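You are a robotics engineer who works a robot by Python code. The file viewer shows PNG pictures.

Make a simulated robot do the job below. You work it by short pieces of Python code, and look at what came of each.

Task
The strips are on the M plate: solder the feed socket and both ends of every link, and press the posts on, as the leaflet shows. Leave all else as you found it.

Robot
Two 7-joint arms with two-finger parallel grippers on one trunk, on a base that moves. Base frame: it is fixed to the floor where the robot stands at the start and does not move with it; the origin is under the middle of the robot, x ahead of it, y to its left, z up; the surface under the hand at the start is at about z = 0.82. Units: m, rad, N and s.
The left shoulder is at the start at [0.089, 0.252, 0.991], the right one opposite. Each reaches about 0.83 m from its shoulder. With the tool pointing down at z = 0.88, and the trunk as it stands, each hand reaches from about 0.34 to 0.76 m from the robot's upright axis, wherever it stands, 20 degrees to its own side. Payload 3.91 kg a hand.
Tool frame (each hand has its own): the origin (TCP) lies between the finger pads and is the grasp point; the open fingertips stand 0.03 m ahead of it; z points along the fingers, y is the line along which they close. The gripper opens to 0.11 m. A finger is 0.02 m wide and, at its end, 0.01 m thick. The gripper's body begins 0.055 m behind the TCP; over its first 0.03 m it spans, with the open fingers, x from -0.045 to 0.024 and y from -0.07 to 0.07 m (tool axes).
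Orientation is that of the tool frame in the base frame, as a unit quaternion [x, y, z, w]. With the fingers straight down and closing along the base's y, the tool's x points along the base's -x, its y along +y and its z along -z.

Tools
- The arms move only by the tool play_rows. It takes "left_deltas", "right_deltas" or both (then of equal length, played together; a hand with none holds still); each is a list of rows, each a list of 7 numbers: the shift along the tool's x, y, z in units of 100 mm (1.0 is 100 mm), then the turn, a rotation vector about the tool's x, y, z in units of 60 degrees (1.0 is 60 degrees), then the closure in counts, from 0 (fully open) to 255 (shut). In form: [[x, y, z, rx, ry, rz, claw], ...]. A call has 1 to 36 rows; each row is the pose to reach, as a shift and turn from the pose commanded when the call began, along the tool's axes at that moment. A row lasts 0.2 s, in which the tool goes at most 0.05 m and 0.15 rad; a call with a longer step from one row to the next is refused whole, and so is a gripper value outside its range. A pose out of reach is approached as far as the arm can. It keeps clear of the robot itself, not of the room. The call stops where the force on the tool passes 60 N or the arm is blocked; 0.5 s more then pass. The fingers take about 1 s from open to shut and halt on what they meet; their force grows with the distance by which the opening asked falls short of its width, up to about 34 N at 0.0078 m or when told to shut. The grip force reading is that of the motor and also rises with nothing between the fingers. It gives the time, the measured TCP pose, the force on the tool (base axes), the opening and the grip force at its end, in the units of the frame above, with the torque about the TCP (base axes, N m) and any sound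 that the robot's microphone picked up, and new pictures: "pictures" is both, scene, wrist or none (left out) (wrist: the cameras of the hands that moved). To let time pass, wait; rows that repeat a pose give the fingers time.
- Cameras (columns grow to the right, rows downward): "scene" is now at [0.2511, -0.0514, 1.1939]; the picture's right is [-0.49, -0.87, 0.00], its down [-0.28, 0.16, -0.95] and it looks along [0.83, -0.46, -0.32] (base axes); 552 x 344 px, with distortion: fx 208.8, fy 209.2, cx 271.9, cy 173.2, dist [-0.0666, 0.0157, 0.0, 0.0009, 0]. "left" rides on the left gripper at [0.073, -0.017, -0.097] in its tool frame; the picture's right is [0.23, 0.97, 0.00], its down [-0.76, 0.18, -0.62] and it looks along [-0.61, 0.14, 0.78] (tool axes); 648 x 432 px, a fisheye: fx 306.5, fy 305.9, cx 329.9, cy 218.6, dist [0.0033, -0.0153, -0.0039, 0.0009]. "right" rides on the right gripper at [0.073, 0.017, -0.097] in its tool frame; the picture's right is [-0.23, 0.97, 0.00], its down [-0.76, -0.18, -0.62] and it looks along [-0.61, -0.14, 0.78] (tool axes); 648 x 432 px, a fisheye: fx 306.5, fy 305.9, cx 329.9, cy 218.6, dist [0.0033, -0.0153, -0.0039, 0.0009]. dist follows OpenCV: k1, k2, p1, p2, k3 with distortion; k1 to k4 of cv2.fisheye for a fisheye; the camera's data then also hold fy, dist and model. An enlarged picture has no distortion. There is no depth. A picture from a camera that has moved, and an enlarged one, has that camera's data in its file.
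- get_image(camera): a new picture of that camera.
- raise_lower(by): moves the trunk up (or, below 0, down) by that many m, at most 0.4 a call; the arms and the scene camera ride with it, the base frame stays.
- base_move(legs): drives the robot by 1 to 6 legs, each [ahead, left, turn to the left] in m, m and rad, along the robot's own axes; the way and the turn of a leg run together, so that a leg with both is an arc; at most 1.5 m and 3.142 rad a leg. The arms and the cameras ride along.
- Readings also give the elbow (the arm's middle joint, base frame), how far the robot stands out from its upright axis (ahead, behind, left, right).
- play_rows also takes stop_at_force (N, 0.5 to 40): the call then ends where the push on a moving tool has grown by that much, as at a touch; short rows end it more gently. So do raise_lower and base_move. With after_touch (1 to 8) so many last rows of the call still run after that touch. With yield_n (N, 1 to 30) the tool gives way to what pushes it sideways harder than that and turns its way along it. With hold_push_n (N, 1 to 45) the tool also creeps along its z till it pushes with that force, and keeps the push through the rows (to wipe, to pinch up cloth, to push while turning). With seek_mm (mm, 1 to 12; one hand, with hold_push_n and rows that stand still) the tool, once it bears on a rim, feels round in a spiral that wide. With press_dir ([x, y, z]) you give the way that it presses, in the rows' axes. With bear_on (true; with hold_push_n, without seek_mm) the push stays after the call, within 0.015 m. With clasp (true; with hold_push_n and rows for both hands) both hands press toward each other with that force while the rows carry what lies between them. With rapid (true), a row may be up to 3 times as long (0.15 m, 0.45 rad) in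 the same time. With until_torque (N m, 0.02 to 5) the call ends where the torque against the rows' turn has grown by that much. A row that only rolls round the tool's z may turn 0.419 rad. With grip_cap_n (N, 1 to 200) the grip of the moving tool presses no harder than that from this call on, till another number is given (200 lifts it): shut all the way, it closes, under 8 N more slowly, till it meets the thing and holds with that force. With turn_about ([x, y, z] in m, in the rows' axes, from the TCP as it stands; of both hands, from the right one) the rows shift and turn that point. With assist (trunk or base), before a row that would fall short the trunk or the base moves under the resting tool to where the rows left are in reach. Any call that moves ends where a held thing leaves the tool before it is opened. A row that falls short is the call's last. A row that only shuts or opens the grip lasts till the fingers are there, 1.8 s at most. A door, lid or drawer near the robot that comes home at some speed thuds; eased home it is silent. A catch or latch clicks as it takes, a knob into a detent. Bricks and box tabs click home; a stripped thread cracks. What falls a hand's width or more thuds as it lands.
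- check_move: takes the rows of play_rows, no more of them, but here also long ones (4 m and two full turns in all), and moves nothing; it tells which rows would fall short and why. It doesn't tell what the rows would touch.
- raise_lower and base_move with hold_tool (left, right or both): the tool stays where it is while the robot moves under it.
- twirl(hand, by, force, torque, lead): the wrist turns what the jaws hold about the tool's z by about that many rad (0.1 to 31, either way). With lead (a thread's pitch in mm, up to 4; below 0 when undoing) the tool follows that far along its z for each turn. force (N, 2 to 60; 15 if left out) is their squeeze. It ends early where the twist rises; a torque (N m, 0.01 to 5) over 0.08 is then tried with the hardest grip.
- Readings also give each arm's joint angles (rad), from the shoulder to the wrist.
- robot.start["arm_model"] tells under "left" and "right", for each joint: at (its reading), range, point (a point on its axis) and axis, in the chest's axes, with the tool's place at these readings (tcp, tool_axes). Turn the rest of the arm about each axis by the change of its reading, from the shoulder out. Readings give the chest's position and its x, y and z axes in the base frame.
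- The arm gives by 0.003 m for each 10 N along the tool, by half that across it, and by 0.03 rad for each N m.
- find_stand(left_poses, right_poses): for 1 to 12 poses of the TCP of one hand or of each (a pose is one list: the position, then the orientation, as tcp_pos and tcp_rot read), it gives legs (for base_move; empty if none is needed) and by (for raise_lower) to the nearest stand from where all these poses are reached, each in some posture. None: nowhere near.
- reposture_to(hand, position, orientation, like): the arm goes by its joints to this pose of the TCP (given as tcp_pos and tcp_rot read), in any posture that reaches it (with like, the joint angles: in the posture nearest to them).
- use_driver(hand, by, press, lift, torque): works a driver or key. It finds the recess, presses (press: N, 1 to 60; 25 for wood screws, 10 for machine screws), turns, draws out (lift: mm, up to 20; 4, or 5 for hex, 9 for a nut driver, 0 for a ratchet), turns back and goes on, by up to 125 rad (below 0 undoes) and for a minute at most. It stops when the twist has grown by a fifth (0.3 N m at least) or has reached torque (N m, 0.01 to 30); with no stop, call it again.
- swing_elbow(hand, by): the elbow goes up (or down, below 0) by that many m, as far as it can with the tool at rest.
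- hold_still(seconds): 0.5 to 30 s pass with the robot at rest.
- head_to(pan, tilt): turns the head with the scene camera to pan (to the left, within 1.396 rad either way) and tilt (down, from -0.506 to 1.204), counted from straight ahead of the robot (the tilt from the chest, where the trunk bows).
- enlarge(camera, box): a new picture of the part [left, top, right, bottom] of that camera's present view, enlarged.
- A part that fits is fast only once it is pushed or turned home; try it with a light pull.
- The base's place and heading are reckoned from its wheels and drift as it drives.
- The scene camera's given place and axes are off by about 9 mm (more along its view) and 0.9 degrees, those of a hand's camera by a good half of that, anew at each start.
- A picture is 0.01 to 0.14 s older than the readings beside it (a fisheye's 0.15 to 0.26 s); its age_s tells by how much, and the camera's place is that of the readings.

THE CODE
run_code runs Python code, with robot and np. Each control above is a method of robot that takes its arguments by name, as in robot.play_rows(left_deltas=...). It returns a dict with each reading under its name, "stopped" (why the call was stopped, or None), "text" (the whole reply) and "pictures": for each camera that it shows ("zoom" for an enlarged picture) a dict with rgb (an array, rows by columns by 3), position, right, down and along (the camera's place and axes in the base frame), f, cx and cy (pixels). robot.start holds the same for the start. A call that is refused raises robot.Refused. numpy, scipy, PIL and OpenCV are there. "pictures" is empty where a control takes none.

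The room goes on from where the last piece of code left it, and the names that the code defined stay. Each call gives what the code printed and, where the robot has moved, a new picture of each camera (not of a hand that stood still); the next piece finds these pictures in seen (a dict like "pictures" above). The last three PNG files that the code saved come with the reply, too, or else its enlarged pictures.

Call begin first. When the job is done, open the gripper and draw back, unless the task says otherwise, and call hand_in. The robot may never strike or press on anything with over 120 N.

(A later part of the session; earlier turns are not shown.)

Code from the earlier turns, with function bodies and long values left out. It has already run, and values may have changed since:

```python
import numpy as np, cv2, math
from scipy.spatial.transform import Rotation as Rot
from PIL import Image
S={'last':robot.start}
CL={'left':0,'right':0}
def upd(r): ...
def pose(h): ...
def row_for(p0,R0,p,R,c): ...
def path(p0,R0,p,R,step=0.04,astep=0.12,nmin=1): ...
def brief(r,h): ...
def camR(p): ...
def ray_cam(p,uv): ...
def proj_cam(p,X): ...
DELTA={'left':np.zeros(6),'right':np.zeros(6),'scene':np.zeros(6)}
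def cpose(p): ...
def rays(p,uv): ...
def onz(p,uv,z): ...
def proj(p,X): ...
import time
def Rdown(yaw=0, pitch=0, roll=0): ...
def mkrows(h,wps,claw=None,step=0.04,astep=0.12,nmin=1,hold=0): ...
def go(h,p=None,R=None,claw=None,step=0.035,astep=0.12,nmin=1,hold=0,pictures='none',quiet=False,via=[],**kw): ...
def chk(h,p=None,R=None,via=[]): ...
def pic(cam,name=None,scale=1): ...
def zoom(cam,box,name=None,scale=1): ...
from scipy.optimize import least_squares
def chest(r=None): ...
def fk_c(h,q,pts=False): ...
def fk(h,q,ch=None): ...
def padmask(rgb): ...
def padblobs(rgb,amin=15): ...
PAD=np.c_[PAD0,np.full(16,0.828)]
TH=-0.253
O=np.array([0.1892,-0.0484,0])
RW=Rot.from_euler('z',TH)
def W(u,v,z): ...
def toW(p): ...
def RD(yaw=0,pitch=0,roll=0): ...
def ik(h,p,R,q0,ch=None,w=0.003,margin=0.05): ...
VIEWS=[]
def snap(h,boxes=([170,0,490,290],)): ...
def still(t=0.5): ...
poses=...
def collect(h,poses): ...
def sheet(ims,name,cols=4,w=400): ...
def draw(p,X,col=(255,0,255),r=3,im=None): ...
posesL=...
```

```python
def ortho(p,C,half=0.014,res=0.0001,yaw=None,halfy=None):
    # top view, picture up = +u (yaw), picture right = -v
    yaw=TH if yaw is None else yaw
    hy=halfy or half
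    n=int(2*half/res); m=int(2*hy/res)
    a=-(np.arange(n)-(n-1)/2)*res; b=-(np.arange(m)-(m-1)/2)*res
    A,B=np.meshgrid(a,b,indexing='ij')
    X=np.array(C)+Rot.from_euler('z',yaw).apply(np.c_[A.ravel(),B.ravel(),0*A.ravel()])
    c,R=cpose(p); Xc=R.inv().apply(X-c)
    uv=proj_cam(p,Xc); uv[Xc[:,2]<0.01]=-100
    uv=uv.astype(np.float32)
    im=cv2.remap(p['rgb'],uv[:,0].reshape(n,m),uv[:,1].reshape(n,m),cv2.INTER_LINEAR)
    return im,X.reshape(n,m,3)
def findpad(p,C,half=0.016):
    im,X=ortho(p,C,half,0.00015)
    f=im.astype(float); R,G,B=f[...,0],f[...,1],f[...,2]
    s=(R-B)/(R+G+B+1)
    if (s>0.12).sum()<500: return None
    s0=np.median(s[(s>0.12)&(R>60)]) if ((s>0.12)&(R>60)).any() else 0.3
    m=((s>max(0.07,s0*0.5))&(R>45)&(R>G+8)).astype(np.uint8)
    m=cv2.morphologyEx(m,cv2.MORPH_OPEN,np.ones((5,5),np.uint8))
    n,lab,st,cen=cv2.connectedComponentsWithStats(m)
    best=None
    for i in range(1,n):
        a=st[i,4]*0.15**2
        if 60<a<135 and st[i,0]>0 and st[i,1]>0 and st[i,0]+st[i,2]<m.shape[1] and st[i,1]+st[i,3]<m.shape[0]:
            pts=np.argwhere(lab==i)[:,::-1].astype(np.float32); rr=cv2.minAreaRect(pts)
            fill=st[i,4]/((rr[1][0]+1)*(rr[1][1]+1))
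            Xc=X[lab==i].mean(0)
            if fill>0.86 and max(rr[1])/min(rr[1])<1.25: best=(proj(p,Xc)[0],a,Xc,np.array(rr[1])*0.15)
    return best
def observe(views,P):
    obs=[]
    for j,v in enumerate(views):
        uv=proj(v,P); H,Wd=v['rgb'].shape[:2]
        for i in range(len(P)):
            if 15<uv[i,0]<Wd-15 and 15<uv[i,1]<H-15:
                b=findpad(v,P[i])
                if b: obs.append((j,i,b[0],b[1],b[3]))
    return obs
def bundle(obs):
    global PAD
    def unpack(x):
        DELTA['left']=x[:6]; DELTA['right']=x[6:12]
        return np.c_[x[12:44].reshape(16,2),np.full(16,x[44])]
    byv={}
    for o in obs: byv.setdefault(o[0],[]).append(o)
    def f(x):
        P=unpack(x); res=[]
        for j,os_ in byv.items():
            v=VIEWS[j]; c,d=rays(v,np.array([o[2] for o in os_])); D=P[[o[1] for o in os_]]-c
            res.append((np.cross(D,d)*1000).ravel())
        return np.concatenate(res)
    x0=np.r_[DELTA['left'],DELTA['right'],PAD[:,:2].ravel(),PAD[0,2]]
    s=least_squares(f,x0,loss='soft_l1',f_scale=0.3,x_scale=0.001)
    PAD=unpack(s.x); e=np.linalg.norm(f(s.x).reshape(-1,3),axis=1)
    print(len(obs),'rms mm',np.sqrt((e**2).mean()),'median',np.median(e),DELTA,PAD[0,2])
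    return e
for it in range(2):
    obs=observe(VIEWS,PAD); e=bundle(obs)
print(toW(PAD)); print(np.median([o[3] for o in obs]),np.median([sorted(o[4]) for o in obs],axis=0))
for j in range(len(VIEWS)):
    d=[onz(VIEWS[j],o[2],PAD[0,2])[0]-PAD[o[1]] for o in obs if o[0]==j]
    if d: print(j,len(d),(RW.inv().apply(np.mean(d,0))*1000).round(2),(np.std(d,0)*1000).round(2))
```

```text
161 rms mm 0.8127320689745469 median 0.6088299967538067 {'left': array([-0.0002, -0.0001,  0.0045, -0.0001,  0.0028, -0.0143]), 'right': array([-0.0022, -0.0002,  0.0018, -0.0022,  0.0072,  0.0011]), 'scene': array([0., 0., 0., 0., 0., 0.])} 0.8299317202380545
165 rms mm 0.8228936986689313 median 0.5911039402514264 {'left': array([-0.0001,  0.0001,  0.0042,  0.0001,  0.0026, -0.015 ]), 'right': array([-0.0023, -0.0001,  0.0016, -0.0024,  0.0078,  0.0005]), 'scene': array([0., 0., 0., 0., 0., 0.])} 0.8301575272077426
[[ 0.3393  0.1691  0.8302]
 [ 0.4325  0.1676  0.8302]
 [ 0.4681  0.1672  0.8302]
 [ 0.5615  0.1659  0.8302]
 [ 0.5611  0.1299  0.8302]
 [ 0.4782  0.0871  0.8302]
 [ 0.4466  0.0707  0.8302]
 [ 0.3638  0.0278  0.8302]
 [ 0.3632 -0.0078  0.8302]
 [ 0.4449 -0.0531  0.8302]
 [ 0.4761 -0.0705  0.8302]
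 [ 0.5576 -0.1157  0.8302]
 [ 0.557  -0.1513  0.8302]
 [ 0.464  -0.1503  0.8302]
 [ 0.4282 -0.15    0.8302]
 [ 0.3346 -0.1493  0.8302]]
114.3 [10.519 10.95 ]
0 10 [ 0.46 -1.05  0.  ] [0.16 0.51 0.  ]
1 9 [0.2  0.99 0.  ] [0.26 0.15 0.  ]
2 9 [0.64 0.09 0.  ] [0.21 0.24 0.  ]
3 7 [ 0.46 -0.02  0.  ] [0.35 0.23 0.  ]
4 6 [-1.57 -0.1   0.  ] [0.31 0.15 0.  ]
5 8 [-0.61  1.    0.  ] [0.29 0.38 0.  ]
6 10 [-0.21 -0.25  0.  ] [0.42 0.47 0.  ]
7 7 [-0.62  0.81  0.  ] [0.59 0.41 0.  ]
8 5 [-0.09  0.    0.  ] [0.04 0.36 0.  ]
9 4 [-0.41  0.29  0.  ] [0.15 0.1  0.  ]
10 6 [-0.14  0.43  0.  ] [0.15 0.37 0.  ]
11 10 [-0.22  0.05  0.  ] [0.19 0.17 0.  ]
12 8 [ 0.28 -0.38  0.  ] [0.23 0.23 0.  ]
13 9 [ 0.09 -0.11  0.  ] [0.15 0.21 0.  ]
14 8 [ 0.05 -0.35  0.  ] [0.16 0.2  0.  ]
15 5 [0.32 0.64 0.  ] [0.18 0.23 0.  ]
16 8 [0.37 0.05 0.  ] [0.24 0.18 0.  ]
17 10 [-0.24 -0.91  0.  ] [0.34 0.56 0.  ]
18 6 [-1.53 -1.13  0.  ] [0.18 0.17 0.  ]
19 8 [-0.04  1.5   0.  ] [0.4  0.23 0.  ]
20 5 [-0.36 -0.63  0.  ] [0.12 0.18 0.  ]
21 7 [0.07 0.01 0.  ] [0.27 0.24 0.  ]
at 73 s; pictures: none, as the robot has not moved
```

```python
def cpose(p):
    if 'fix' in p: return p['fix']
    R=camR(p); c=np.array(p['position'],float)
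    d=DELTA.get(p.get('cam'),np.zeros(6))
    return c+R.apply(d[:3]), R*Rot.from_rotvec(d[3:])
def bundle2(obs):
    global PAD
    nv=len(VIEWS); byv={}
    for o in obs: byv.setdefault(o[0],[]).append(o)
    pre={j:(np.array(VIEWS[j]['position']),camR(VIEWS[j]),ray_cam(VIEWS[j],np.array([o[2] for o in os_])),[o[1] for o in os_]) for j,os_ in byv.items()}
    def cams(x,j):
        c0,R0,_,_=pre[j]; d=x[:6] if VIEWS[j]['cam']=='left' else x[6:12]; e=x[47+6*j:53+6*j]
        return c0+R0.apply(d[:3])+e[:3], Rot.from_rotvec(e[3:])*R0*Rot.from_rotvec(d[3:])
    def getP(x):
        xy=x[12:44].reshape(16,2); return np.c_[xy,x[44]+(xy-[0.63,-0.15])@x[45:47]]
    def f(x):
        P=getP(x); res=[]
        for j in pre:
            c,R=cams(x,j); res.append((np.cross(P[pre[j][3]]-c,R.apply(pre[j][2]))/0.0001).ravel())
        e=x[47:].reshape(-1,6)
        return np.concatenate(res+[(e[:,:3]/0.0007).ravel(),(e[:,3:]/0.0025).ravel(),x[45:47]/0.003])
    x0=np.r_[DELTA['left'],DELTA['right'],PAD[:,:2].ravel(),PAD[:,2].mean(),0,0,np.zeros(6*nv)]
    s=least_squares(f,x0,loss='soft_l1',f_scale=2,x_scale=0.001,max_nfev=25)
    x=s.x; PAD=getP(x); DELTA['left']=x[:6]; DELTA['right']=x[6:12]
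    for j in pre: VIEWS[j]['fix']=cams(x,j)
    r=f(x)[:3*len(obs)].reshape(-1,3); print('median mm',np.median(np.linalg.norm(r,axis=1))*0.1,DELTA,x[44:47]); print(x[47:].reshape(-1,6).std(0))
    cov=np.linalg.inv(s.jac.T@s.jac); print('sd',np.sqrt(np.diag(cov))[:12],np.sqrt(cov[44,44]))
t0=time.time(); bundle2(obs); print(time.time()-t0)
print(toW(PAD)); print(np.linalg.norm(np.diff(PAD,axis=0),axis=1)*1000)
go('left',W(0.42,0.28,1.02),RD(0,0.15),via=[(W(0.44,0.05,0.98),RD(-0.1,0.1))])
```

```text
median mm 0.03973336273327491 {'left': array([ 0.    ,  0.0009,  0.0046,  0.0038,  0.0009, -0.0114]), 'right': array([-0.0023, -0.0024,  0.0019, -0.0101,  0.0061,  0.0041]), 'scene': array([0., 0., 0., 0., 0., 0.])} [ 0.8299 -0.0006 -0.0002]
[0.0004 0.0006 0.0005 0.0009 0.001  0.001 ]
sd [0.0004 0.0008 0.0011 0.0012 0.0018 0.002  0.0004 0.0008 0.0011 0.0012
 0.0018 0.002 ] 0.0010744434815075006
9.931766510009766
[[ 0.3395  0.1694  0.8299]
 [ 0.433   0.1678  0.8298]
 [ 0.4686  0.1672  0.8298]
 [ 0.5621  0.1656  0.8298]
 [ 0.5616  0.1298  0.8298]
 [ 0.4784  0.087   0.8298]
 [ 0.4467  0.0706  0.8299]
 [ 0.3636  0.0279  0.8299]
 [ 0.363  -0.0078  0.8299]
 [ 0.4445 -0.0534  0.8299]
 [ 0.4756 -0.0708  0.8299]
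 [ 0.557  -0.1164  0.8299]
 [ 0.5564 -0.152   0.8299]
 [ 0.4631 -0.1504  0.8299]
 [ 0.4275 -0.1499  0.8299]
 [ 0.3342 -0.1482  0.83  ]]
[93.5081 35.6498 93.5262 35.8277 93.5473 35.6822 93.4087 35.6613 93.368
 35.6809 93.2865 35.6827 93.2526 35.6739 93.2732]
left t 75.3 pos [0.6654, 0.12, 1.0197] rot [0.126, 0.989, -0.01, 0.074] F [-0.6, 0.0, 0.3] open 0.11 gf 0.1 stop None
at 75 s; pictures: scene, left
```

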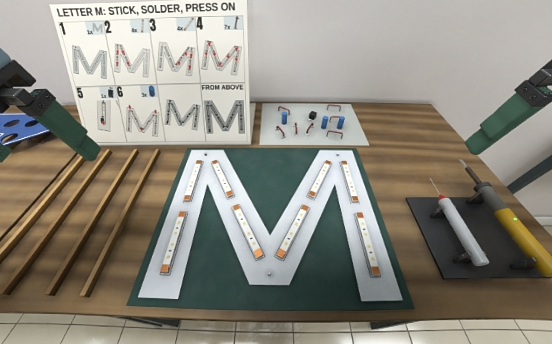

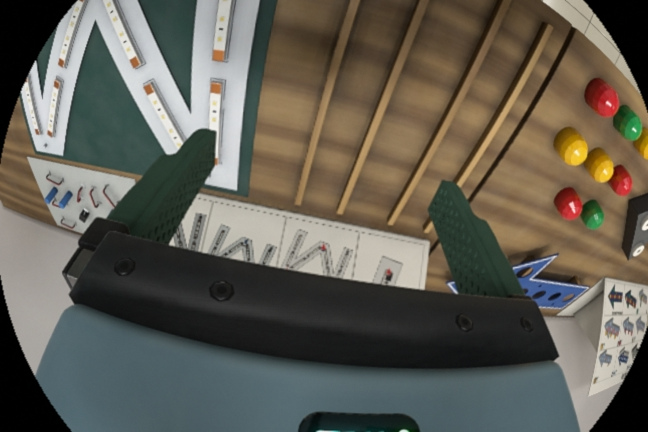

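```python
d=(PAD[3]-PAD[0])+(PAD[12]-PAD[15]); TH=float(np.arctan2(d[1],d[0])); RW=Rot.from_euler('z',TH)
PADW=toW(PAD); PADW[:,2]=PADW[:,2].mean(); ZP=PADW[0,2]; print(TH); print(PADW)
def pads(): return O+RW.apply(PADW)
PAD=pads()
ims=[]
for nm,C,js in [('M',(0.339,0.016),[1,2,7,12,13,18]),('L',(0.585,0.158),[11,14,15,16,17,19]),('R',(0.585,-0.126),[0,3,4,6,8,9])]:
    for j in js:
        im,X=ortho(VIEWS[j],W(C[0],C[1],ZP+0.002),0.013,0.0001); cv2.drawMarker(im,(130,130),(255,0,255),cv2.MARKER_CROSS,8,1); ims.append(im)
sheet(ims,'a.png',6,260)
```

```text
-0.27001113282088274
[[ 0.3366  0.1751  0.8299]
 [ 0.4301  0.1751  0.8299]
 [ 0.4657  0.1751  0.8299]
 [ 0.5592  0.1751  0.8299]
 [ 0.5593  0.1393  0.8299]
 [ 0.4768  0.0951  0.8299]
 [ 0.4454  0.0782  0.8299]
 [ 0.3631  0.034   0.8299]
 [ 0.3631 -0.0016  0.8299]
 [ 0.4453 -0.0458  0.8299]
 [ 0.4768 -0.0627  0.8299]
 [ 0.5589 -0.1069  0.8299]
 [ 0.5589 -0.1425  0.8299]
 [ 0.4656 -0.1425  0.8299]
 [ 0.43   -0.1426  0.8299]
 [ 0.3367 -0.1425  0.8299]]
at 75 s; pictures: a.png
```

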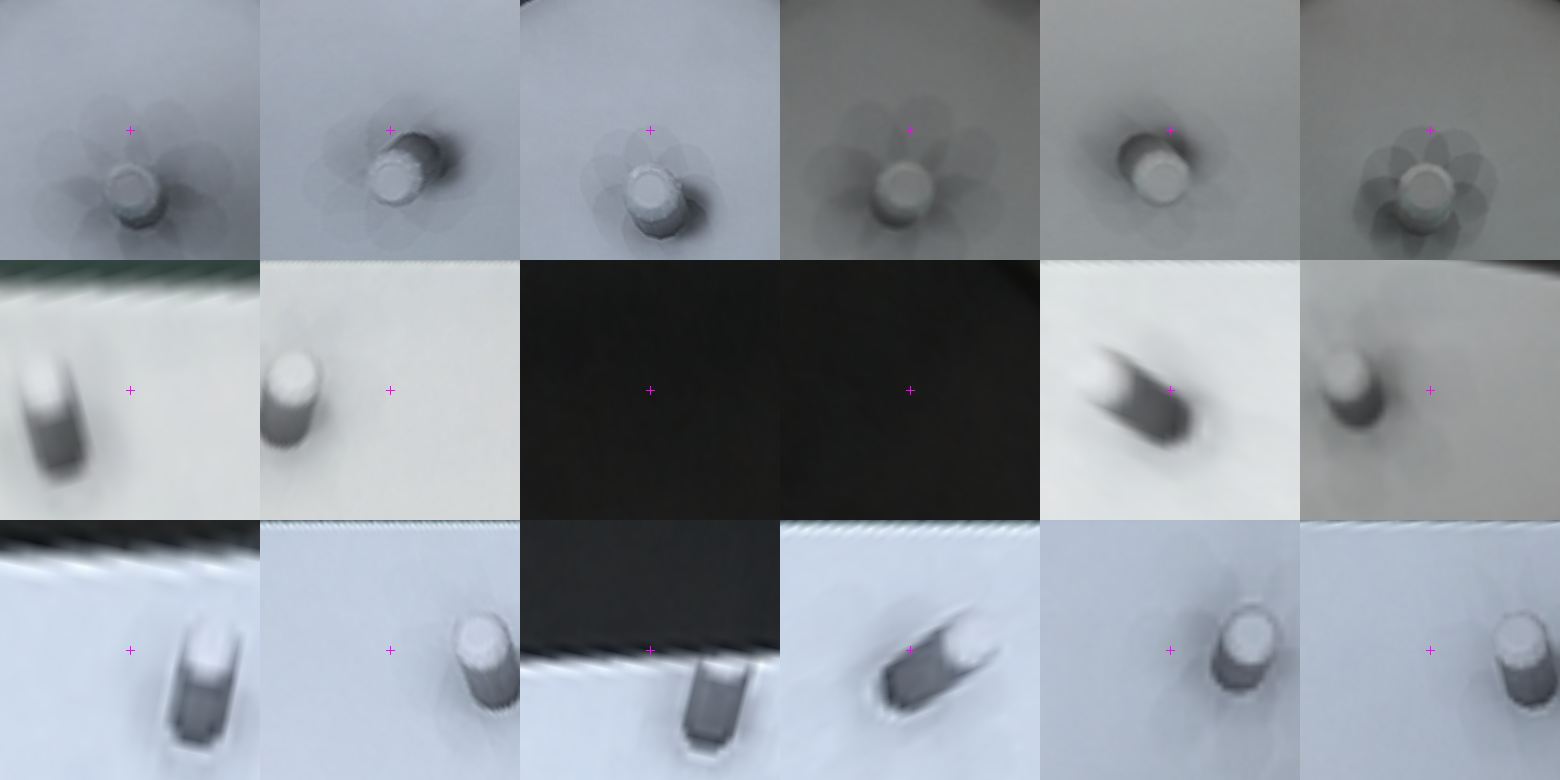

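```python
PINW=np.array([[0.5868,0.1672,ZP+0.003],[0.3333,0.0163,ZP+0.003],[0.5868,-0.1346,ZP+0.003]])
def localize(vs,idx=None,st=0.0012,sr=0.003,verbose=True):
    # refit the pose of one camera (several pictures from the same place) on the pads
    if isinstance(vs,dict): vs=[vs]
    for v in vs: v.pop('fix',None)
    c0,R0=cpose(vs[0]); P=pads()
    for it in range(2):
        ob=[o for o in observe(vs,P) if (idx is None or o[1] in idx)]
        if it==1: ob=[o for o in ob if o[3]>100 and np.linalg.norm(onz(vs[o[0]],o[2],P[0,2])[0]-P[o[1]])<0.001]
        if not ob: print('no pads'); return None
        D=np.array([ray_cam(vs[o[0]],o[2])[0] for o in ob]); X=P[[o[1] for o in ob]]
        def f(x):
            R=Rot.from_rotvec(x[3:])*R0
            return np.r_[(np.cross(X-(c0+x[:3]),R.apply(D))/0.0001).ravel(),x[:3]/st,x[3:]/sr]
        s=least_squares(f,np.zeros(6),loss='soft_l1',f_scale=2,x_scale=0.001)
        for v in vs: v['fix']=(c0+s.x[:3],Rot.from_rotvec(s.x[3:])*R0)
    e=np.linalg.norm(f(s.x)[:-6].reshape(-1,3),axis=1)*0.1
    if verbose: print('loc pads',[o[1] for o in ob],'shift mm',(RW.inv().apply(s.x[:3])*1000).round(2),'rot mrad',(RW.inv().apply(s.x[3:])*1000).round(1),'res',e.round(2).max())
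    return s.x
zs=zoom('scene',[130,140,410,315]); x=localize(zs,st=0.01,sr=0.02)
R0=camR(zs); DELTA['scene']=np.r_[R0.inv().apply(x[:3]),R0.inv().apply(x[3:])]; print(DELTA['scene'])
def register(vs):
    # move the plate frame (2-D) onto the pads seen
    global O,TH,RW,PAD
    if isinstance(vs,dict): vs=[vs]
    for v in vs: v.pop('fix',None)
    for it in range(2):
        ob=observe(vs,pads())
        if len(ob)<3: print('too few pads',len(ob)); return
        Q=np.array([onz(vs[o[0]],o[2],ZP)[0] for o in ob]); Pw=PADW[[o[1] for o in ob]]
        def f(x): return ((np.r_[x[:2],0]+Rot.from_euler('z',x[2]).apply(Pw)-Q)[:,:2]*1000).ravel()
        s=least_squares(f,np.r_[O[:2],TH],loss='soft_l1',f_scale=0.5,x_scale=0.001)
        old=pads().mean(0); oth=TH
        O=np.r_[s.x[:2],0]; TH=float(s.x[2]); RW=Rot.from_euler('z',TH); PAD=pads()
        print('reg n',len(ob),'moved mm',((PAD.mean(0)-old)*1000).round(1),'turn',round(TH-oth,4),'rms',np.sqrt((s.fun**2).mean()).round(2))
def standW():
    x,y,h=S['last']['robot x, y, heading']; return np.r_[toW([x,y,0])[:2],h-TH]
def RB(a,l,z):   # point in the robot's own frame
    x,y,h=S['last']['robot x, y, heading']; return np.array([x,y,0])+Rot.from_euler('z',h).apply([a,l,z])
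def stand(u,v,hd=0,**kw):
    s=standW(); d=Rot.from_euler('z',-s[2]).apply([u-s[0],v-s[1],0])
    legs=[[float(d[0]),float(d[1]),0.0]]
    if abs(hd-s[2])>0.02: legs.append([0,0,float(hd-s[2])])
    r=robot.base_move(legs=legs,**kw); upd(r); print('stand',standW(),r['stopped']); return r
print(standW())
print(chk('left',RB(0.33,0.36,1.06),RD(0.3,0.3)))
```

```text
loc pads [0, 1, 2, 3, 5, 6, 7, 8, 9, 10, 13, 14, 15] shift mm [-2.97  1.66  9.16] rot mrad [  5.4   7.2 -14.3] res 0.27
[-0.0017 -0.0039 -0.0088 -0.0071  0.0052  0.0144]
[ 0.0002 -0.      0.031 ]
left hand would fall short: row 4 (row 4: joint 1, 6 at its end (1 is at the shoulder); short by 0.015 m and 0.035 rad; another posture of the arm reaches the last pose; with assist the robot looks for a place from which the rows are in reach)
at 75 s; pictures: scene, 157_zoom.png
```

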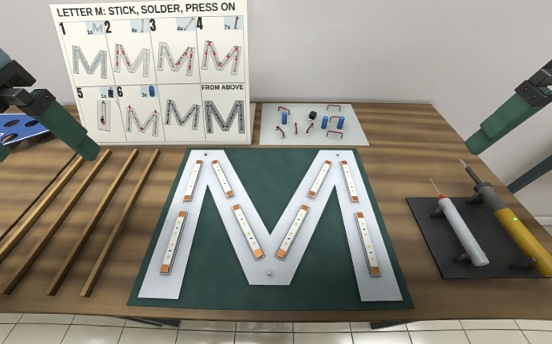

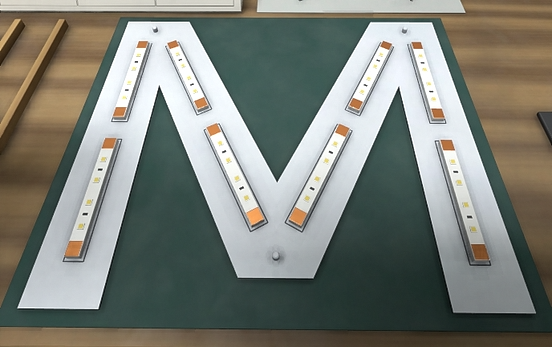

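```python
print(chk('left',RB(0.37,0.33,1.01),RD(0.1,0.35)))
go('left',RB(0.37,0.33,1.01),RD(0.1,0.35))
r=stand(0.08,0.12); print(r['text'])
r=robot.head_to(pan=0.15,tilt=0.75); upd(r)
```

```text
every row is in reach
left t 76.3 pos [0.6274, 0.1827, 1.0114] rot [0.082, 0.981, -0.017, 0.175] F [-0.7, -0.4, -0.4] open 0.11 gf 0.1 stop None
stand [ 0.0807  0.1227 -0.006 ] None
t: 78.5
left_tcp_pos: [0.7438, 0.2634, 1.0117]
left_tcp_rot: [0.098, 0.98, -0.018, 0.172]
left_ft_force: [-0.4, 0.3, -0.2]
left_ft_torque: [0.01, -0.01, 0.0]
left_opening: 0.11
left_grasp_force: 0.0
left_joint angles: [2.656, 1.346, -1.258, 2.374, 1.885, -1.859, 1.148]
left_elbow: [0.6272, 0.5461, 1.0488]
right_tcp_pos: [0.6174, -0.3604, 1.0218]
right_tcp_rot: [0.143, 0.987, -0.009, 0.074]
right_ft_force: [0.5, -0.1, -0.7]
right_ft_torque: [-0.03, -0.04, 0.0]
right_opening: 0.1099
right_grasp_force: 0.0
right_joint angles: [2.714, 1.136, -1.44, 2.103, 1.953, -1.88, 1.051]
right_elbow: [0.3784, -0.5342, 1.0807]
trunk travel left (down, up): [-0.254, 0.261]
robot x, y, heading: [0.2997, 0.0483, -0.276]
stands out: [0.45, 0.321, 0.639, 0.611]
chest position: [0.372, 0.028, 1.0072]
chest axes: [[0.7781, -0.2212, -0.588], [0.2735, 0.9619, 0.0002], [0.5655, -0.161, 0.8089]]
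head pan, tilt: [-0.002, 0.85]
at 80 s; pictures: scene, right, left
```

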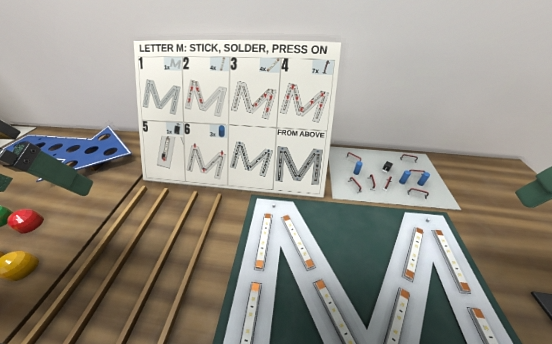

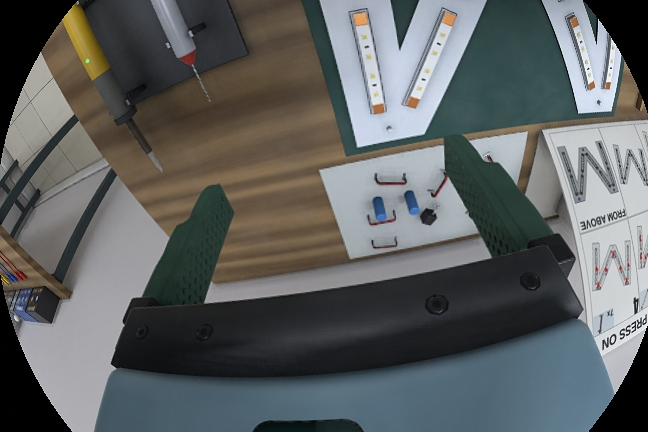

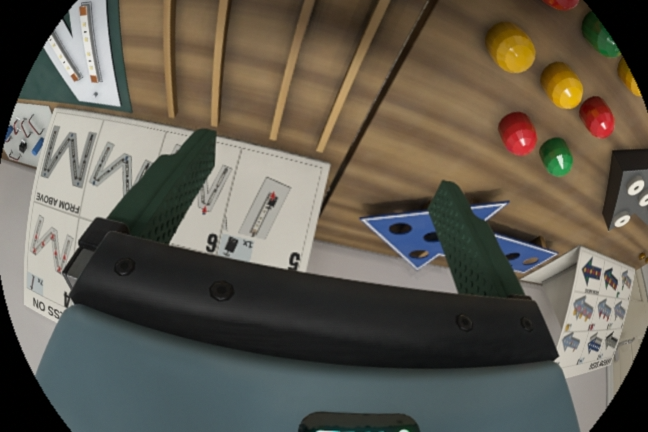

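```python
zs=zoom('scene',[230,190,500,344]); register(zs)
z=zoom('scene',[270,135,330,190],'a.png',2)
z=zoom('scene',[278,56,336,122],'b.png',2)
z=zoom('left',[225,165,310,250]); Image.fromarray(z['rgb'][::-1,::-1]).resize((972,972),Image.LANCZOS).save('c.png')
```

```text
reg n 12 moved mm [1.  0.7 0. ] turn -0.001 rms 0.1
reg n 12 moved mm [-0.  0. -0.] turn 0.0 rms 0.1
at 80 s; pictures: a.png, b.png, c.png
```

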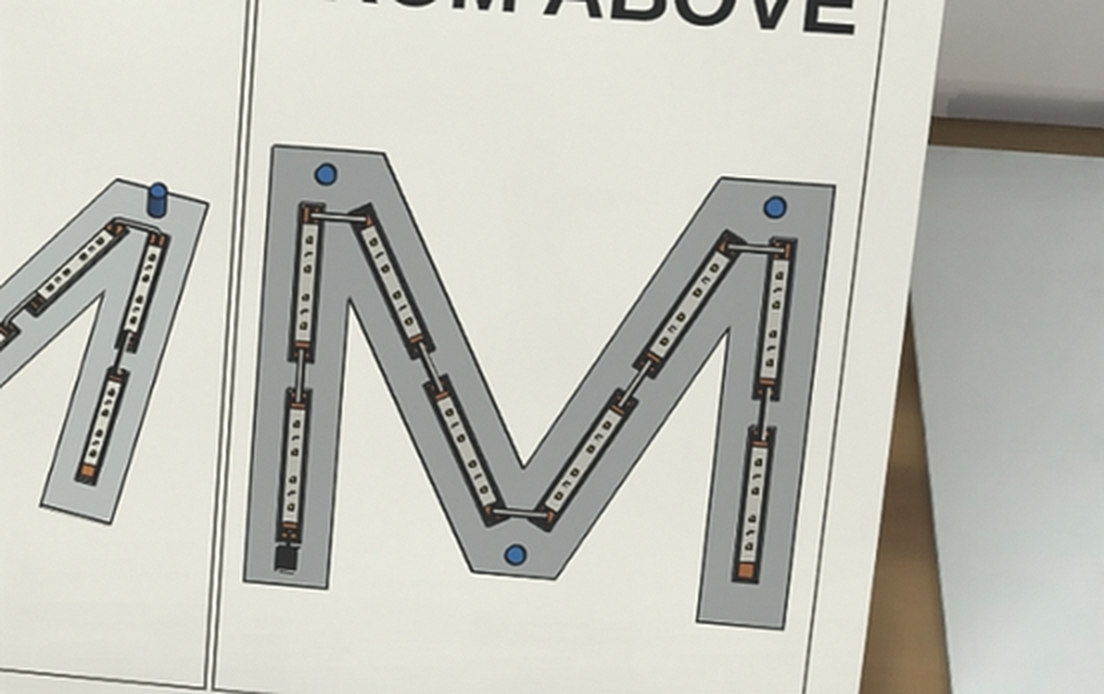

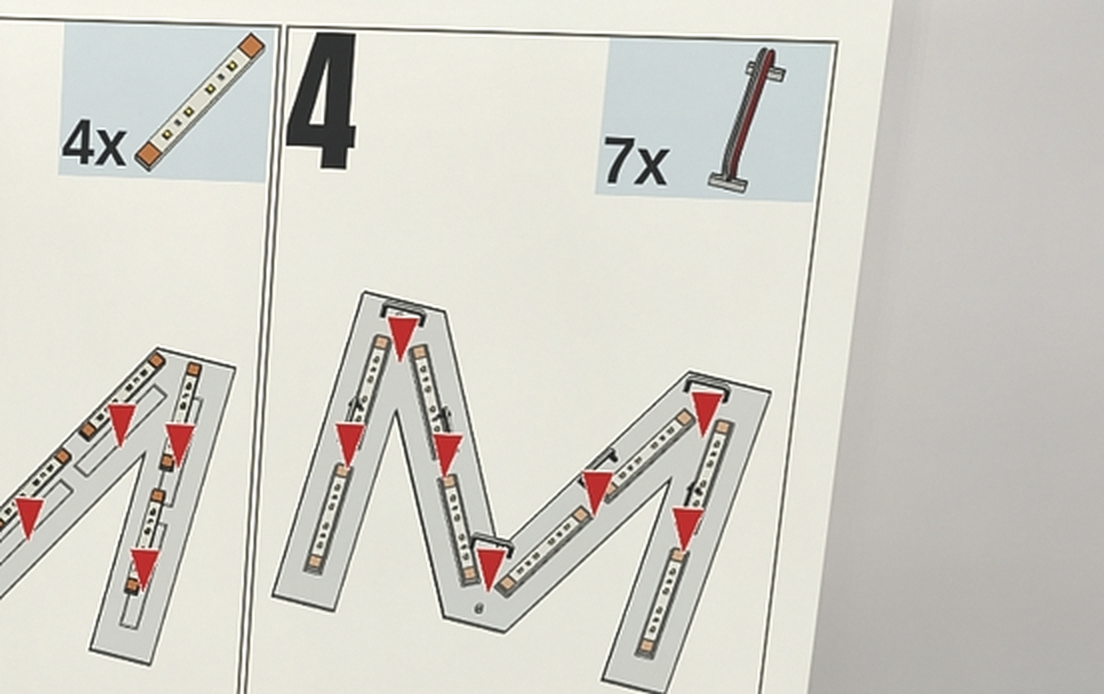

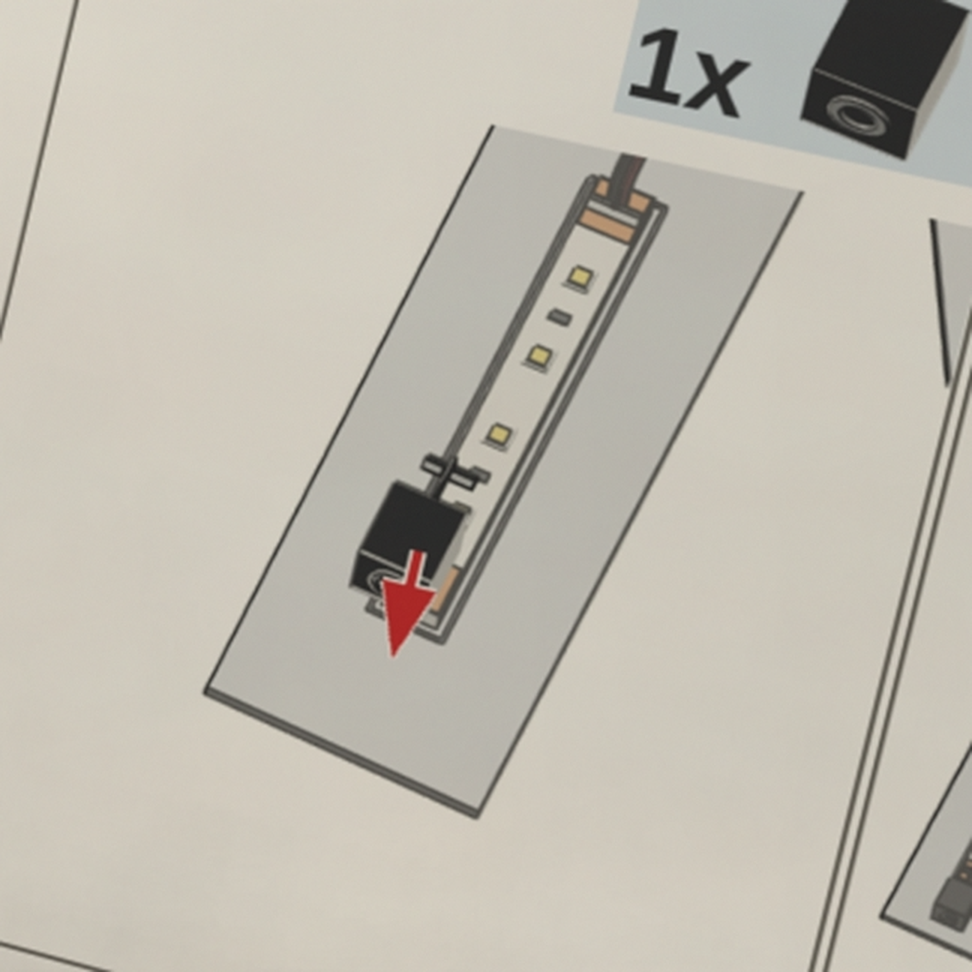

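```python
def claw_for(w): return int(round(255*(1-w/0.11)))
r=go('right',W(0.56,-0.10,0.95),RD(0,0),claw=claw_for(0.014),hold=3); still()
r=robot.head_to(pan=-0.6,tilt=0.7); upd(r)
ps=pic('scene'); u=proj(ps,pose('right')[0])[0]; print(u)
zf=zoom('scene',[u[0]-45,u[1]-45,u[0]+45,u[1]+35],'a.png',2)
TV=[]
z=zoom('right',[200,60,460,300],'b.png',1.5); TV.append(z)
```

```text
right t 81.1 pos [0.7043, -0.2938, 0.9505] rot [0.136, 0.991, 0.0, -0.001] F [-0.3, -0.9, -1.1] open 0.0135 gf 0.1 stop None
[270.7521 156.4558]
at 83 s; pictures: scene, right, a.png, b.png
```

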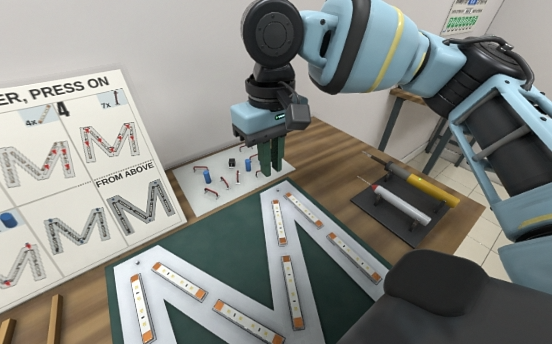

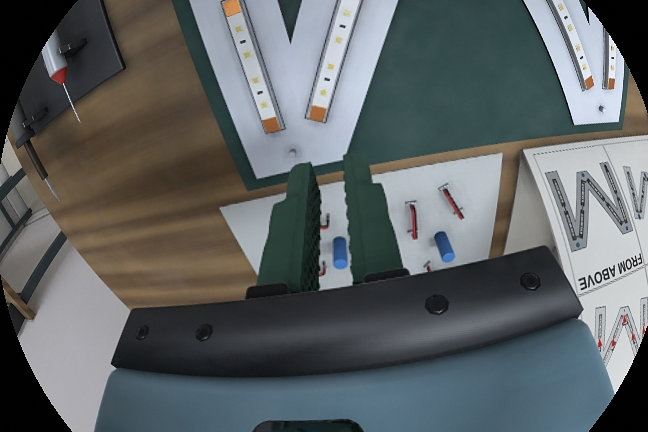

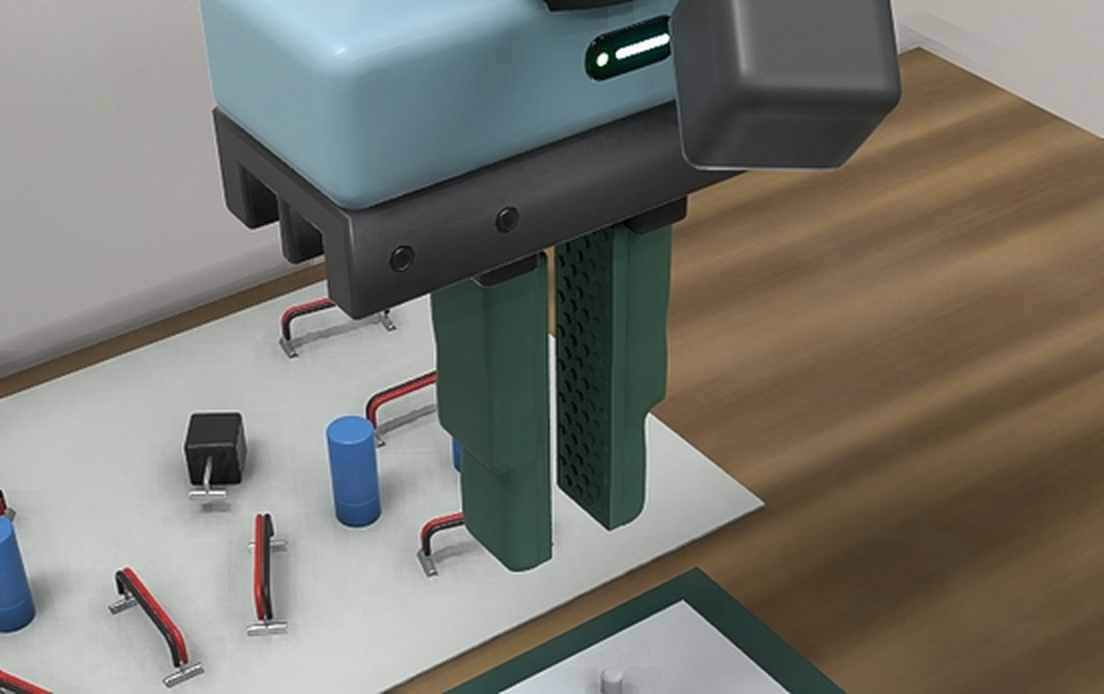

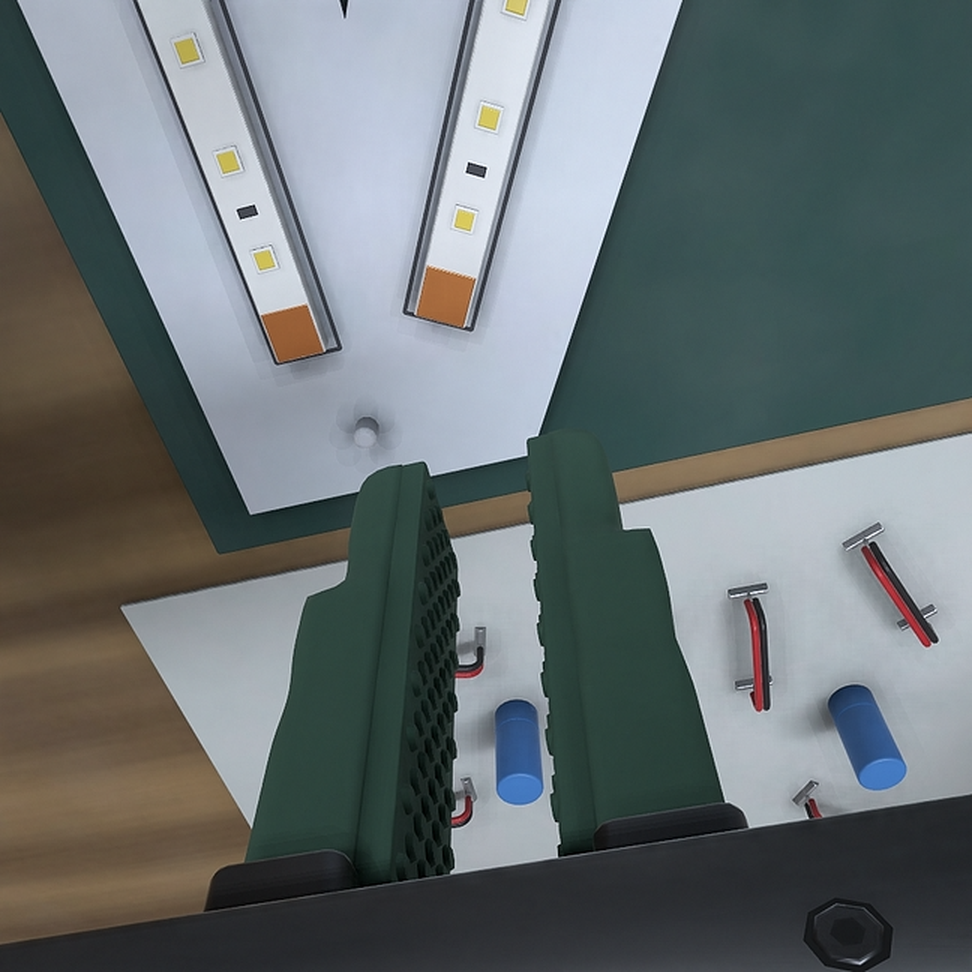

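```python
HE={}
for h in ('left','right'):
    ts=[];rs=[]
    for v in VIEWS:
        if v['cam']==h:
            p,R=v['tcp']; ts.append(R.inv().apply(np.array(v['position'])-p)); rs.append((R.inv()*camR(v)).as_quat())
    HE[h]=(np.mean(ts,0),Rot.from_quat(rs).mean()); print(h,HE[h][0],np.std(ts,0),HE[h][1].as_matrix().T)
def he(h):
    t,R=HE[h]; d=DELTA[h]; return t+R.apply(d[:3]), R*Rot.from_rotvec(d[3:])
def toolrays(v,uv):
    t,R=he(v['cam']); return t,R.apply(ray_cam(v,uv))
def ontool(v,uv,axis,val):
    t,d=toolrays(v,uv); return t+d*((val-t[axis])/d[:,axis])[:,None]
def projtool(v,X):
    t,R=he(v['cam']); return proj_cam(v,R.inv().apply(np.atleast_2d(X)-t))
def truetcp(v):
    c,Rc=cpose(v); t,R=he(v['cam']); Rt=Rc*R.inv(); return c-Rt.apply(t),Rt
print(ontool(z,np.array([[427,463],[527,439]])/1.5,2,0.03))
print(ontool(z,np.array([[427,463],[527,439]])/1.5,0,0.01))
TV=[]
go('right',claw=0,hold=4)
for p,R in [(W(0.66,-0.09,0.93),RD(0,0)),(W(0.70,-0.13,0.92),RD(1.3,0)),(W(0.69,-0.06,0.93),RD(-0.6,0))]:
    print(chk('right',p,R)); go('right',p,R); still()
    TV.append(zoom('right',[190,10,470,290]))
sheet([v['rgb'] for v in TV],'a.png',3,648)
```

```text
left [ 0.0733 -0.0173 -0.0981] [0.0011 0.0009 0.0007] [[ 0.2279  0.9737  0.0003]
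 [-0.7613  0.1784 -0.6234]
 [-0.6071  0.1418  0.7819]]
right [ 0.0726  0.0182 -0.097 ] [0.001  0.0009 0.0011] [[-0.227   0.9739 -0.    ]
 [-0.7616 -0.1776 -0.6232]
 [-0.607  -0.1415  0.782 ]]
[[ 0.0096 -0.0065  0.03  ]
 [ 0.01    0.0083  0.03  ]]
[[ 0.01   -0.0063  0.0292]
 [ 0.01    0.0083  0.03  ]]
right t 85.1 pos [0.704, -0.2939, 0.9507] rot [0.136, 0.991, 0.0, 0.0] F [0.6, -0.1, -0.1] open 0.1101 gf 0.0 stop None
every row is in reach
right t 86.2 pos [0.8013, -0.3112, 0.9276] rot [0.138, 0.99, 0.0, -0.003] F [0.5, -0.1, -0.4] open 0.1101 gf 0.1 stop None
every row is in reach
right t 89.2 pos [0.83, -0.3602, 0.9195] rot [-0.495, 0.869, 0.001, 0.0] F [-0.4, 0.6, 0.3] open 0.1101 gf 0.1 stop None
every row is in reach
right t 93.5 pos [0.8395, -0.2897, 0.9321] rot [0.423, 0.906, -0.002, 0.003] F [0.0, -0.2, 0.4] open 0.1101 gf 0.1 stop None
at 94 s; pictures: scene, right, a.png
```

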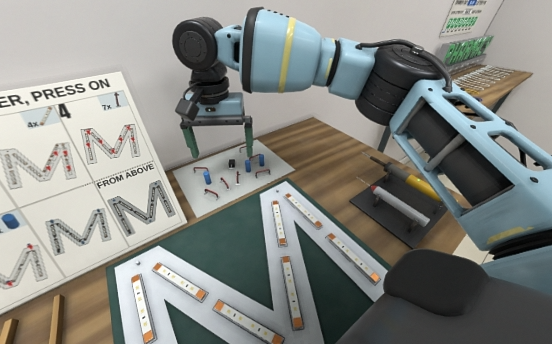

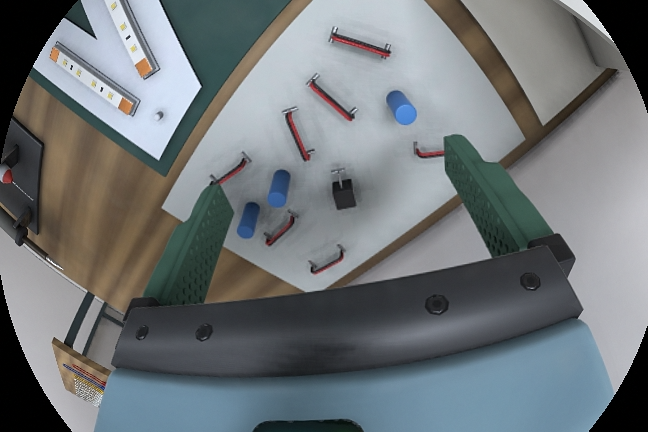

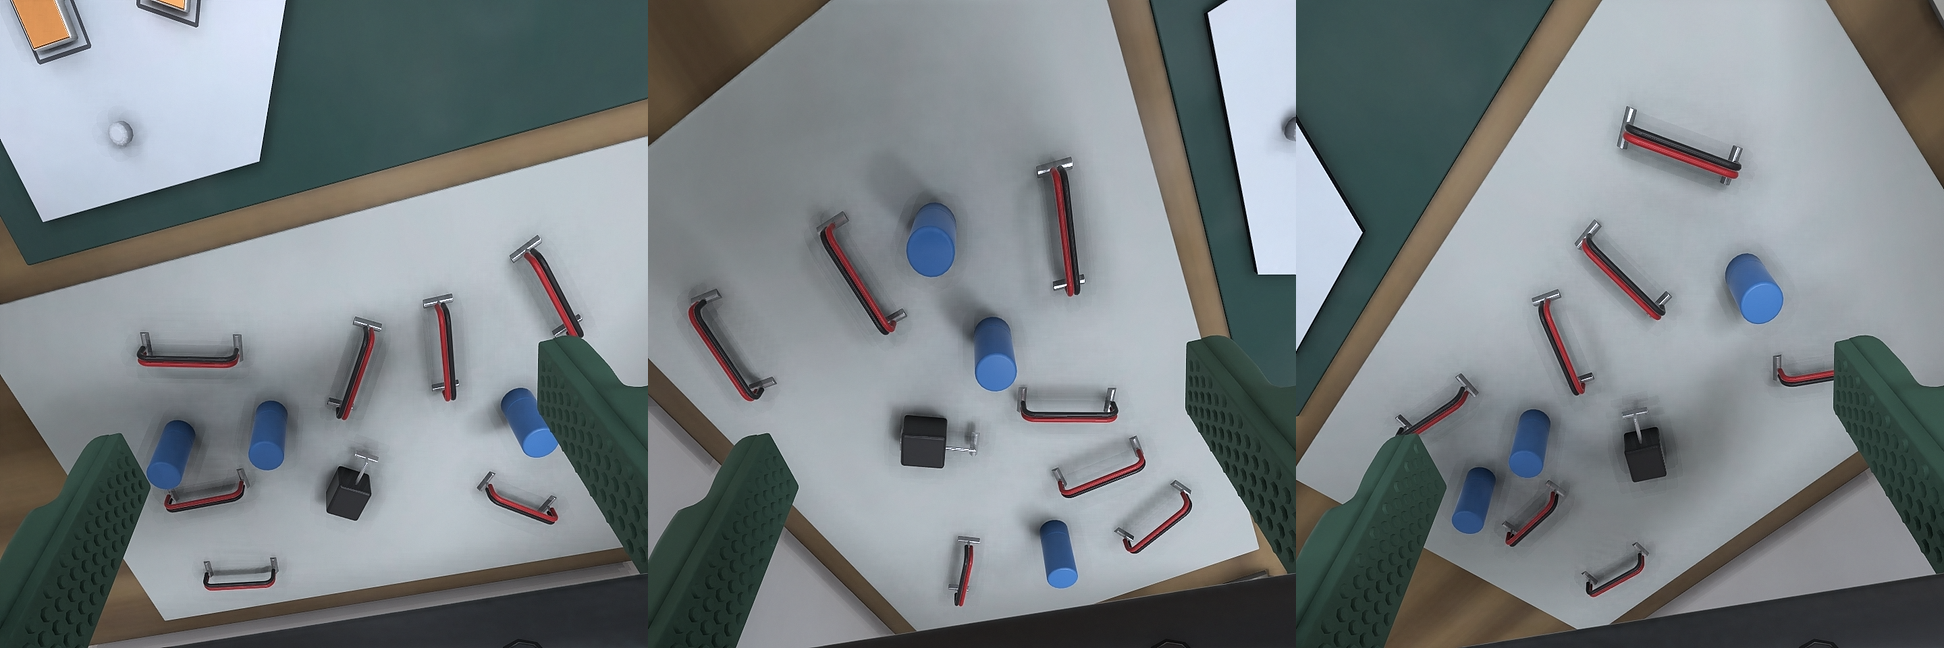

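```python
for h in ('left','right'):
    A=[];B=[];C=[];D=[]
    for v in VIEWS:
        if v['cam']==h:
            pt,Rt=truetcp(v); p,R=v['tcp']; t,Rm=HE[h]; Rc=camR(v)*Rm.inv(); pc=np.array(v['position'])-Rc.apply(t)
            A.append(p-pt); B.append(pc-pt); C.append((R*Rt.inv()).as_rotvec()); D.append((Rc*Rt.inv()).as_rotvec())
    print(h,'tcp',np.std(A,0)*1000,np.mean(A,0)*1000,'cam',np.std(B,0)*1000,'rot',np.std(C,0)*1000,np.std(D,0)*1000)
    print((np.c_[A,B,C,D]*1000).round(1))
for i in range(3):
    r=still(); z=pic('right'); p,R=pose('right'); print(p,r['right_tcp_rot'],z['position'],z['along'],R.inv().apply(z['position']-p))
```

```text
left tcp [0.6669 0.7455 0.4803] [ 0.2351  0.1099 -0.0312] cam [0.4154 0.6298 0.4925] rot [0.8214 1.1585 1.6442] [1.1964 1.0779 0.666 ]
[[ 0.2  0.2  0.3 -0.3  0.2 -0.1  0.3 -0.7 -0.7 -1.1  1.1 -0.1]
 [-0.3 -0.8  0.2  0.2 -0.5 -0.  -1.   2.1  2.1 -0.9 -0.9  0.3]
 [-0.9  1.7  0.8  0.4 -0.2 -0.5 -0.1 -1.6 -0.1 -0.5  0.  -1.1]
 [ 1.3  0.2 -0.6 -0.3 -0.6 -0.4 -0.2  0.7 -0.2 -0.5 -0.2 -1. ]
 [ 1.   0.3 -0.6  0.4  0.3  0.6  0.9  2.3 -0.2  2.   2.3  0.6]
 [ 0.6  0.8 -0.   0.4  0.   0.2 -1.5 -0.5 -0.4  0.3 -0.2 -0.9]
 [ 0.7 -0.7 -0.1 -0.5 -0.9  0.7  0.2 -0.5 -0.1 -1.2  0.4  0.9]
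 [-0.3  0.1  0.6 -0.8 -0.9 -0.5 -0.4  0.2  2.5 -0.7  0.1  0.5]
 [ 0.8 -0.9 -0.1 -0.1  1.3  0.9 -0.2 -0.4 -2.5  2.3 -1.6 -0.2]
 [ 0.   0.6 -0.2 -0.4 -0.7 -0.4  1.7  0.1  1.7 -0.9  1.3  0. ]
 [-0.5 -0.5 -0.7  0.5  0.3 -0.2  0.  -1.1 -3.  -1.1 -1.1 -0.6]]
right tcp [0.6704 0.8133 0.6877] [-0.0304 -0.361   0.0302] cam [0.5016 0.6685 0.5072] rot [1.1268 1.367  1.1023] [0.4772 0.8084 1.164 ]
[[-0.2 -0.1 -1.3  0.1 -1.4  1.3 -1.5 -1.1 -1.6 -0.8 -0.1 -0.4]
 [ 0.1  0.5  0.1  0.7  0.7 -0.1  1.   0.7 -0.1 -0.1  0.  -0.2]
 [-1.4  0.2  0.5  0.7 -0.1 -0.2 -0.  -0.4 -1.   0.3 -0.7 -0.5]
 [ 0.4 -0.2 -0.3  0.6 -0.5  0.4 -0.6 -2.7  0.6  0.4 -1.8 -1.6]
 [ 0.  -0.4 -0.1 -1.1  0.3 -0.4  0.9 -2.6 -0.  -0.1  1.7  0.2]
 [ 1.5 -0.1 -0.2 -0.2  0.8 -0.6  1.9  0.2  1.7  0.7 -0.3  0.9]
 [-0.2 -1.7  1.  -0.1 -0.3  0.1 -0.5 -1.2  0.5  1.   0.2  2.2]
 [ 0.4  0.8 -0.3 -0.2  0.7 -0.1  1.2  0.2  0.6  0.9  0.1 -0.1]
 [-0.2 -1.4  1.   0.4 -0.2 -0.2 -1.8  0.3 -1.6  0.2 -0.6 -2.1]
 [-0.6 -1.6  0.6  0.   0.6 -0.5 -0.9  2.2  1.3  0.5  0.1  0.6]
 [-0.2  0.1 -0.8 -0.2  0.8  0.1 -0.5 -0.1  1.3 -0.  -0.5  1.2]]
[ 0.8395 -0.2897  0.9322] [0.423, 0.906, -0.002, 0.001] [ 0.8065 -0.2214  1.0281] [ 0.2838 -0.5593 -0.7789] [ 0.0732  0.0183 -0.0962]
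[ 0.8395 -0.2897  0.9321] [0.423, 0.906, -0.002, 0.001] [ 0.8064 -0.2214  1.0281] [ 0.2838 -0.5593 -0.7789] [ 0.0733  0.0182 -0.0963]
[ 0.8395 -0.2897  0.9321] [0.423, 0.906, -0.002, 0.001] [ 0.8064 -0.2214  1.0281] [ 0.2838 -0.5592 -0.7789] [ 0.0733  0.0182 -0.0963]
at 96 s; pictures: scene
```

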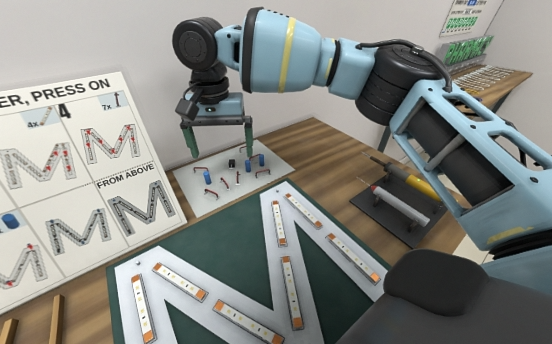

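```python
for h,s in (('left',-1),('right',1)):
    M=np.array([[-s*0.2275,0.9738,0],[-0.7615,-s*0.178,-0.6233],[-0.607,-s*0.1417,0.782]]).T
    HE[h]=(np.array([0.073,s*0.0173,-0.0973]),Rot.from_matrix(M))
EST={h:pose(h) for h in ('left','right')}
def mkrows(h,wps,claw=None,step=0.04,astep=0.12,nmin=1,hold=0):
    p0,R0=EST[h]; c=CL[h] if claw is None else claw
    rows=[]; pc,Rc=p0,R0
    for (p,R) in wps:
        if R is None: R=Rc
        if p is None: p=pc
        p=np.array(p,float)
        for (pp,RR) in path(pc,Rc,p,R,step,astep,nmin): rows.append(row_for(p0,R0,pp,RR,c))
        pc,Rc=p,R
    rows+= [rows[-1]]*hold
    S['tgt_'+h]=(pc,Rc)
    return rows
def after(h,r,gain):
    pt,Rt=S['tgt_'+h]; p,R=pose(h)
    short=any('out of reach' in l for l in r['text'].split('\n'))
    if r['stopped'] or short or (gain>0 and np.linalg.norm(p-pt)>0.006): EST[h]=(p,R)
    else: EST[h]=(pt+gain*(p-pt), Rot.from_rotvec(gain*(R*Rt.inv()).as_rotvec())*Rt)
def report(r):
    for l in r['text'].split('\n'):
        if not l.startswith(('t:','left_','right_','trunk travel','robot x','stands out','chest ','head pan','left joints allow','right joints allow')): print('   >>',l)
def brief(r,h):
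    p,R=pose(h); e=(RW.inv()*R*Rot.from_quat([0,1,0,0]).inv()).as_euler('ZYX')
    print(h,'t',r.get('t'),'W',toW(p),'ypr',(e*[1,-1,1]).round(3),'F',r[h+'_ft_force'],'open',r[h+'_opening'],'gf',r[h+'_grasp_force'],'stop',r['stopped'])
def go(h,p=None,R=None,claw=None,step=0.035,astep=0.12,nmin=1,hold=0,pictures='none',quiet=False,via=[],gain=0.25,**kw):
    rows=mkrows(h,list(via)+[(p,R)],claw,step,astep,nmin,hold)
    assert len(rows)<=36,len(rows)
    if claw is not None: CL[h]=claw
    r=robot.play_rows(**{h+'_deltas':rows},pictures=pictures,**kw); upd(r); after(h,r,gain)
    if not quiet or r['stopped']: brief(r,h)
    report(r)
    return r
_stand=stand
def stand(u,v,hd=0,**kw):
    r=_stand(u,v,hd,**kw)
    for h in EST: EST[h]=pose(h)
    return r
def fuse(v):
    # camera pose from both noisy readings (and the tracked command)
    h=v['cam']; t,Rm=he(h); c,Rc=cpose({k:v[k] for k in ('position','right','down','along','cam')})
    Rt=Rc*Rm.inv(); pt=c-Rt.apply(t); p,R=pose(h); pe,Re=EST[h]
    P=(pt+p+pe)/3; RR=Rot.from_quat([Rt.as_quat(),R.as_quat(),Re.as_quat()]).mean()
    v['fix']=(P+RR.apply(t),RR*Rm); return v
ims=[]
for v in TV:
    im,X=ortho(v,W(0.68,-0.05,0.8235),0.035,0.0001); ims.append(im)
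sheet(ims,'a.png',3,640)
```

```text
at 96 s; pictures: a.png
```

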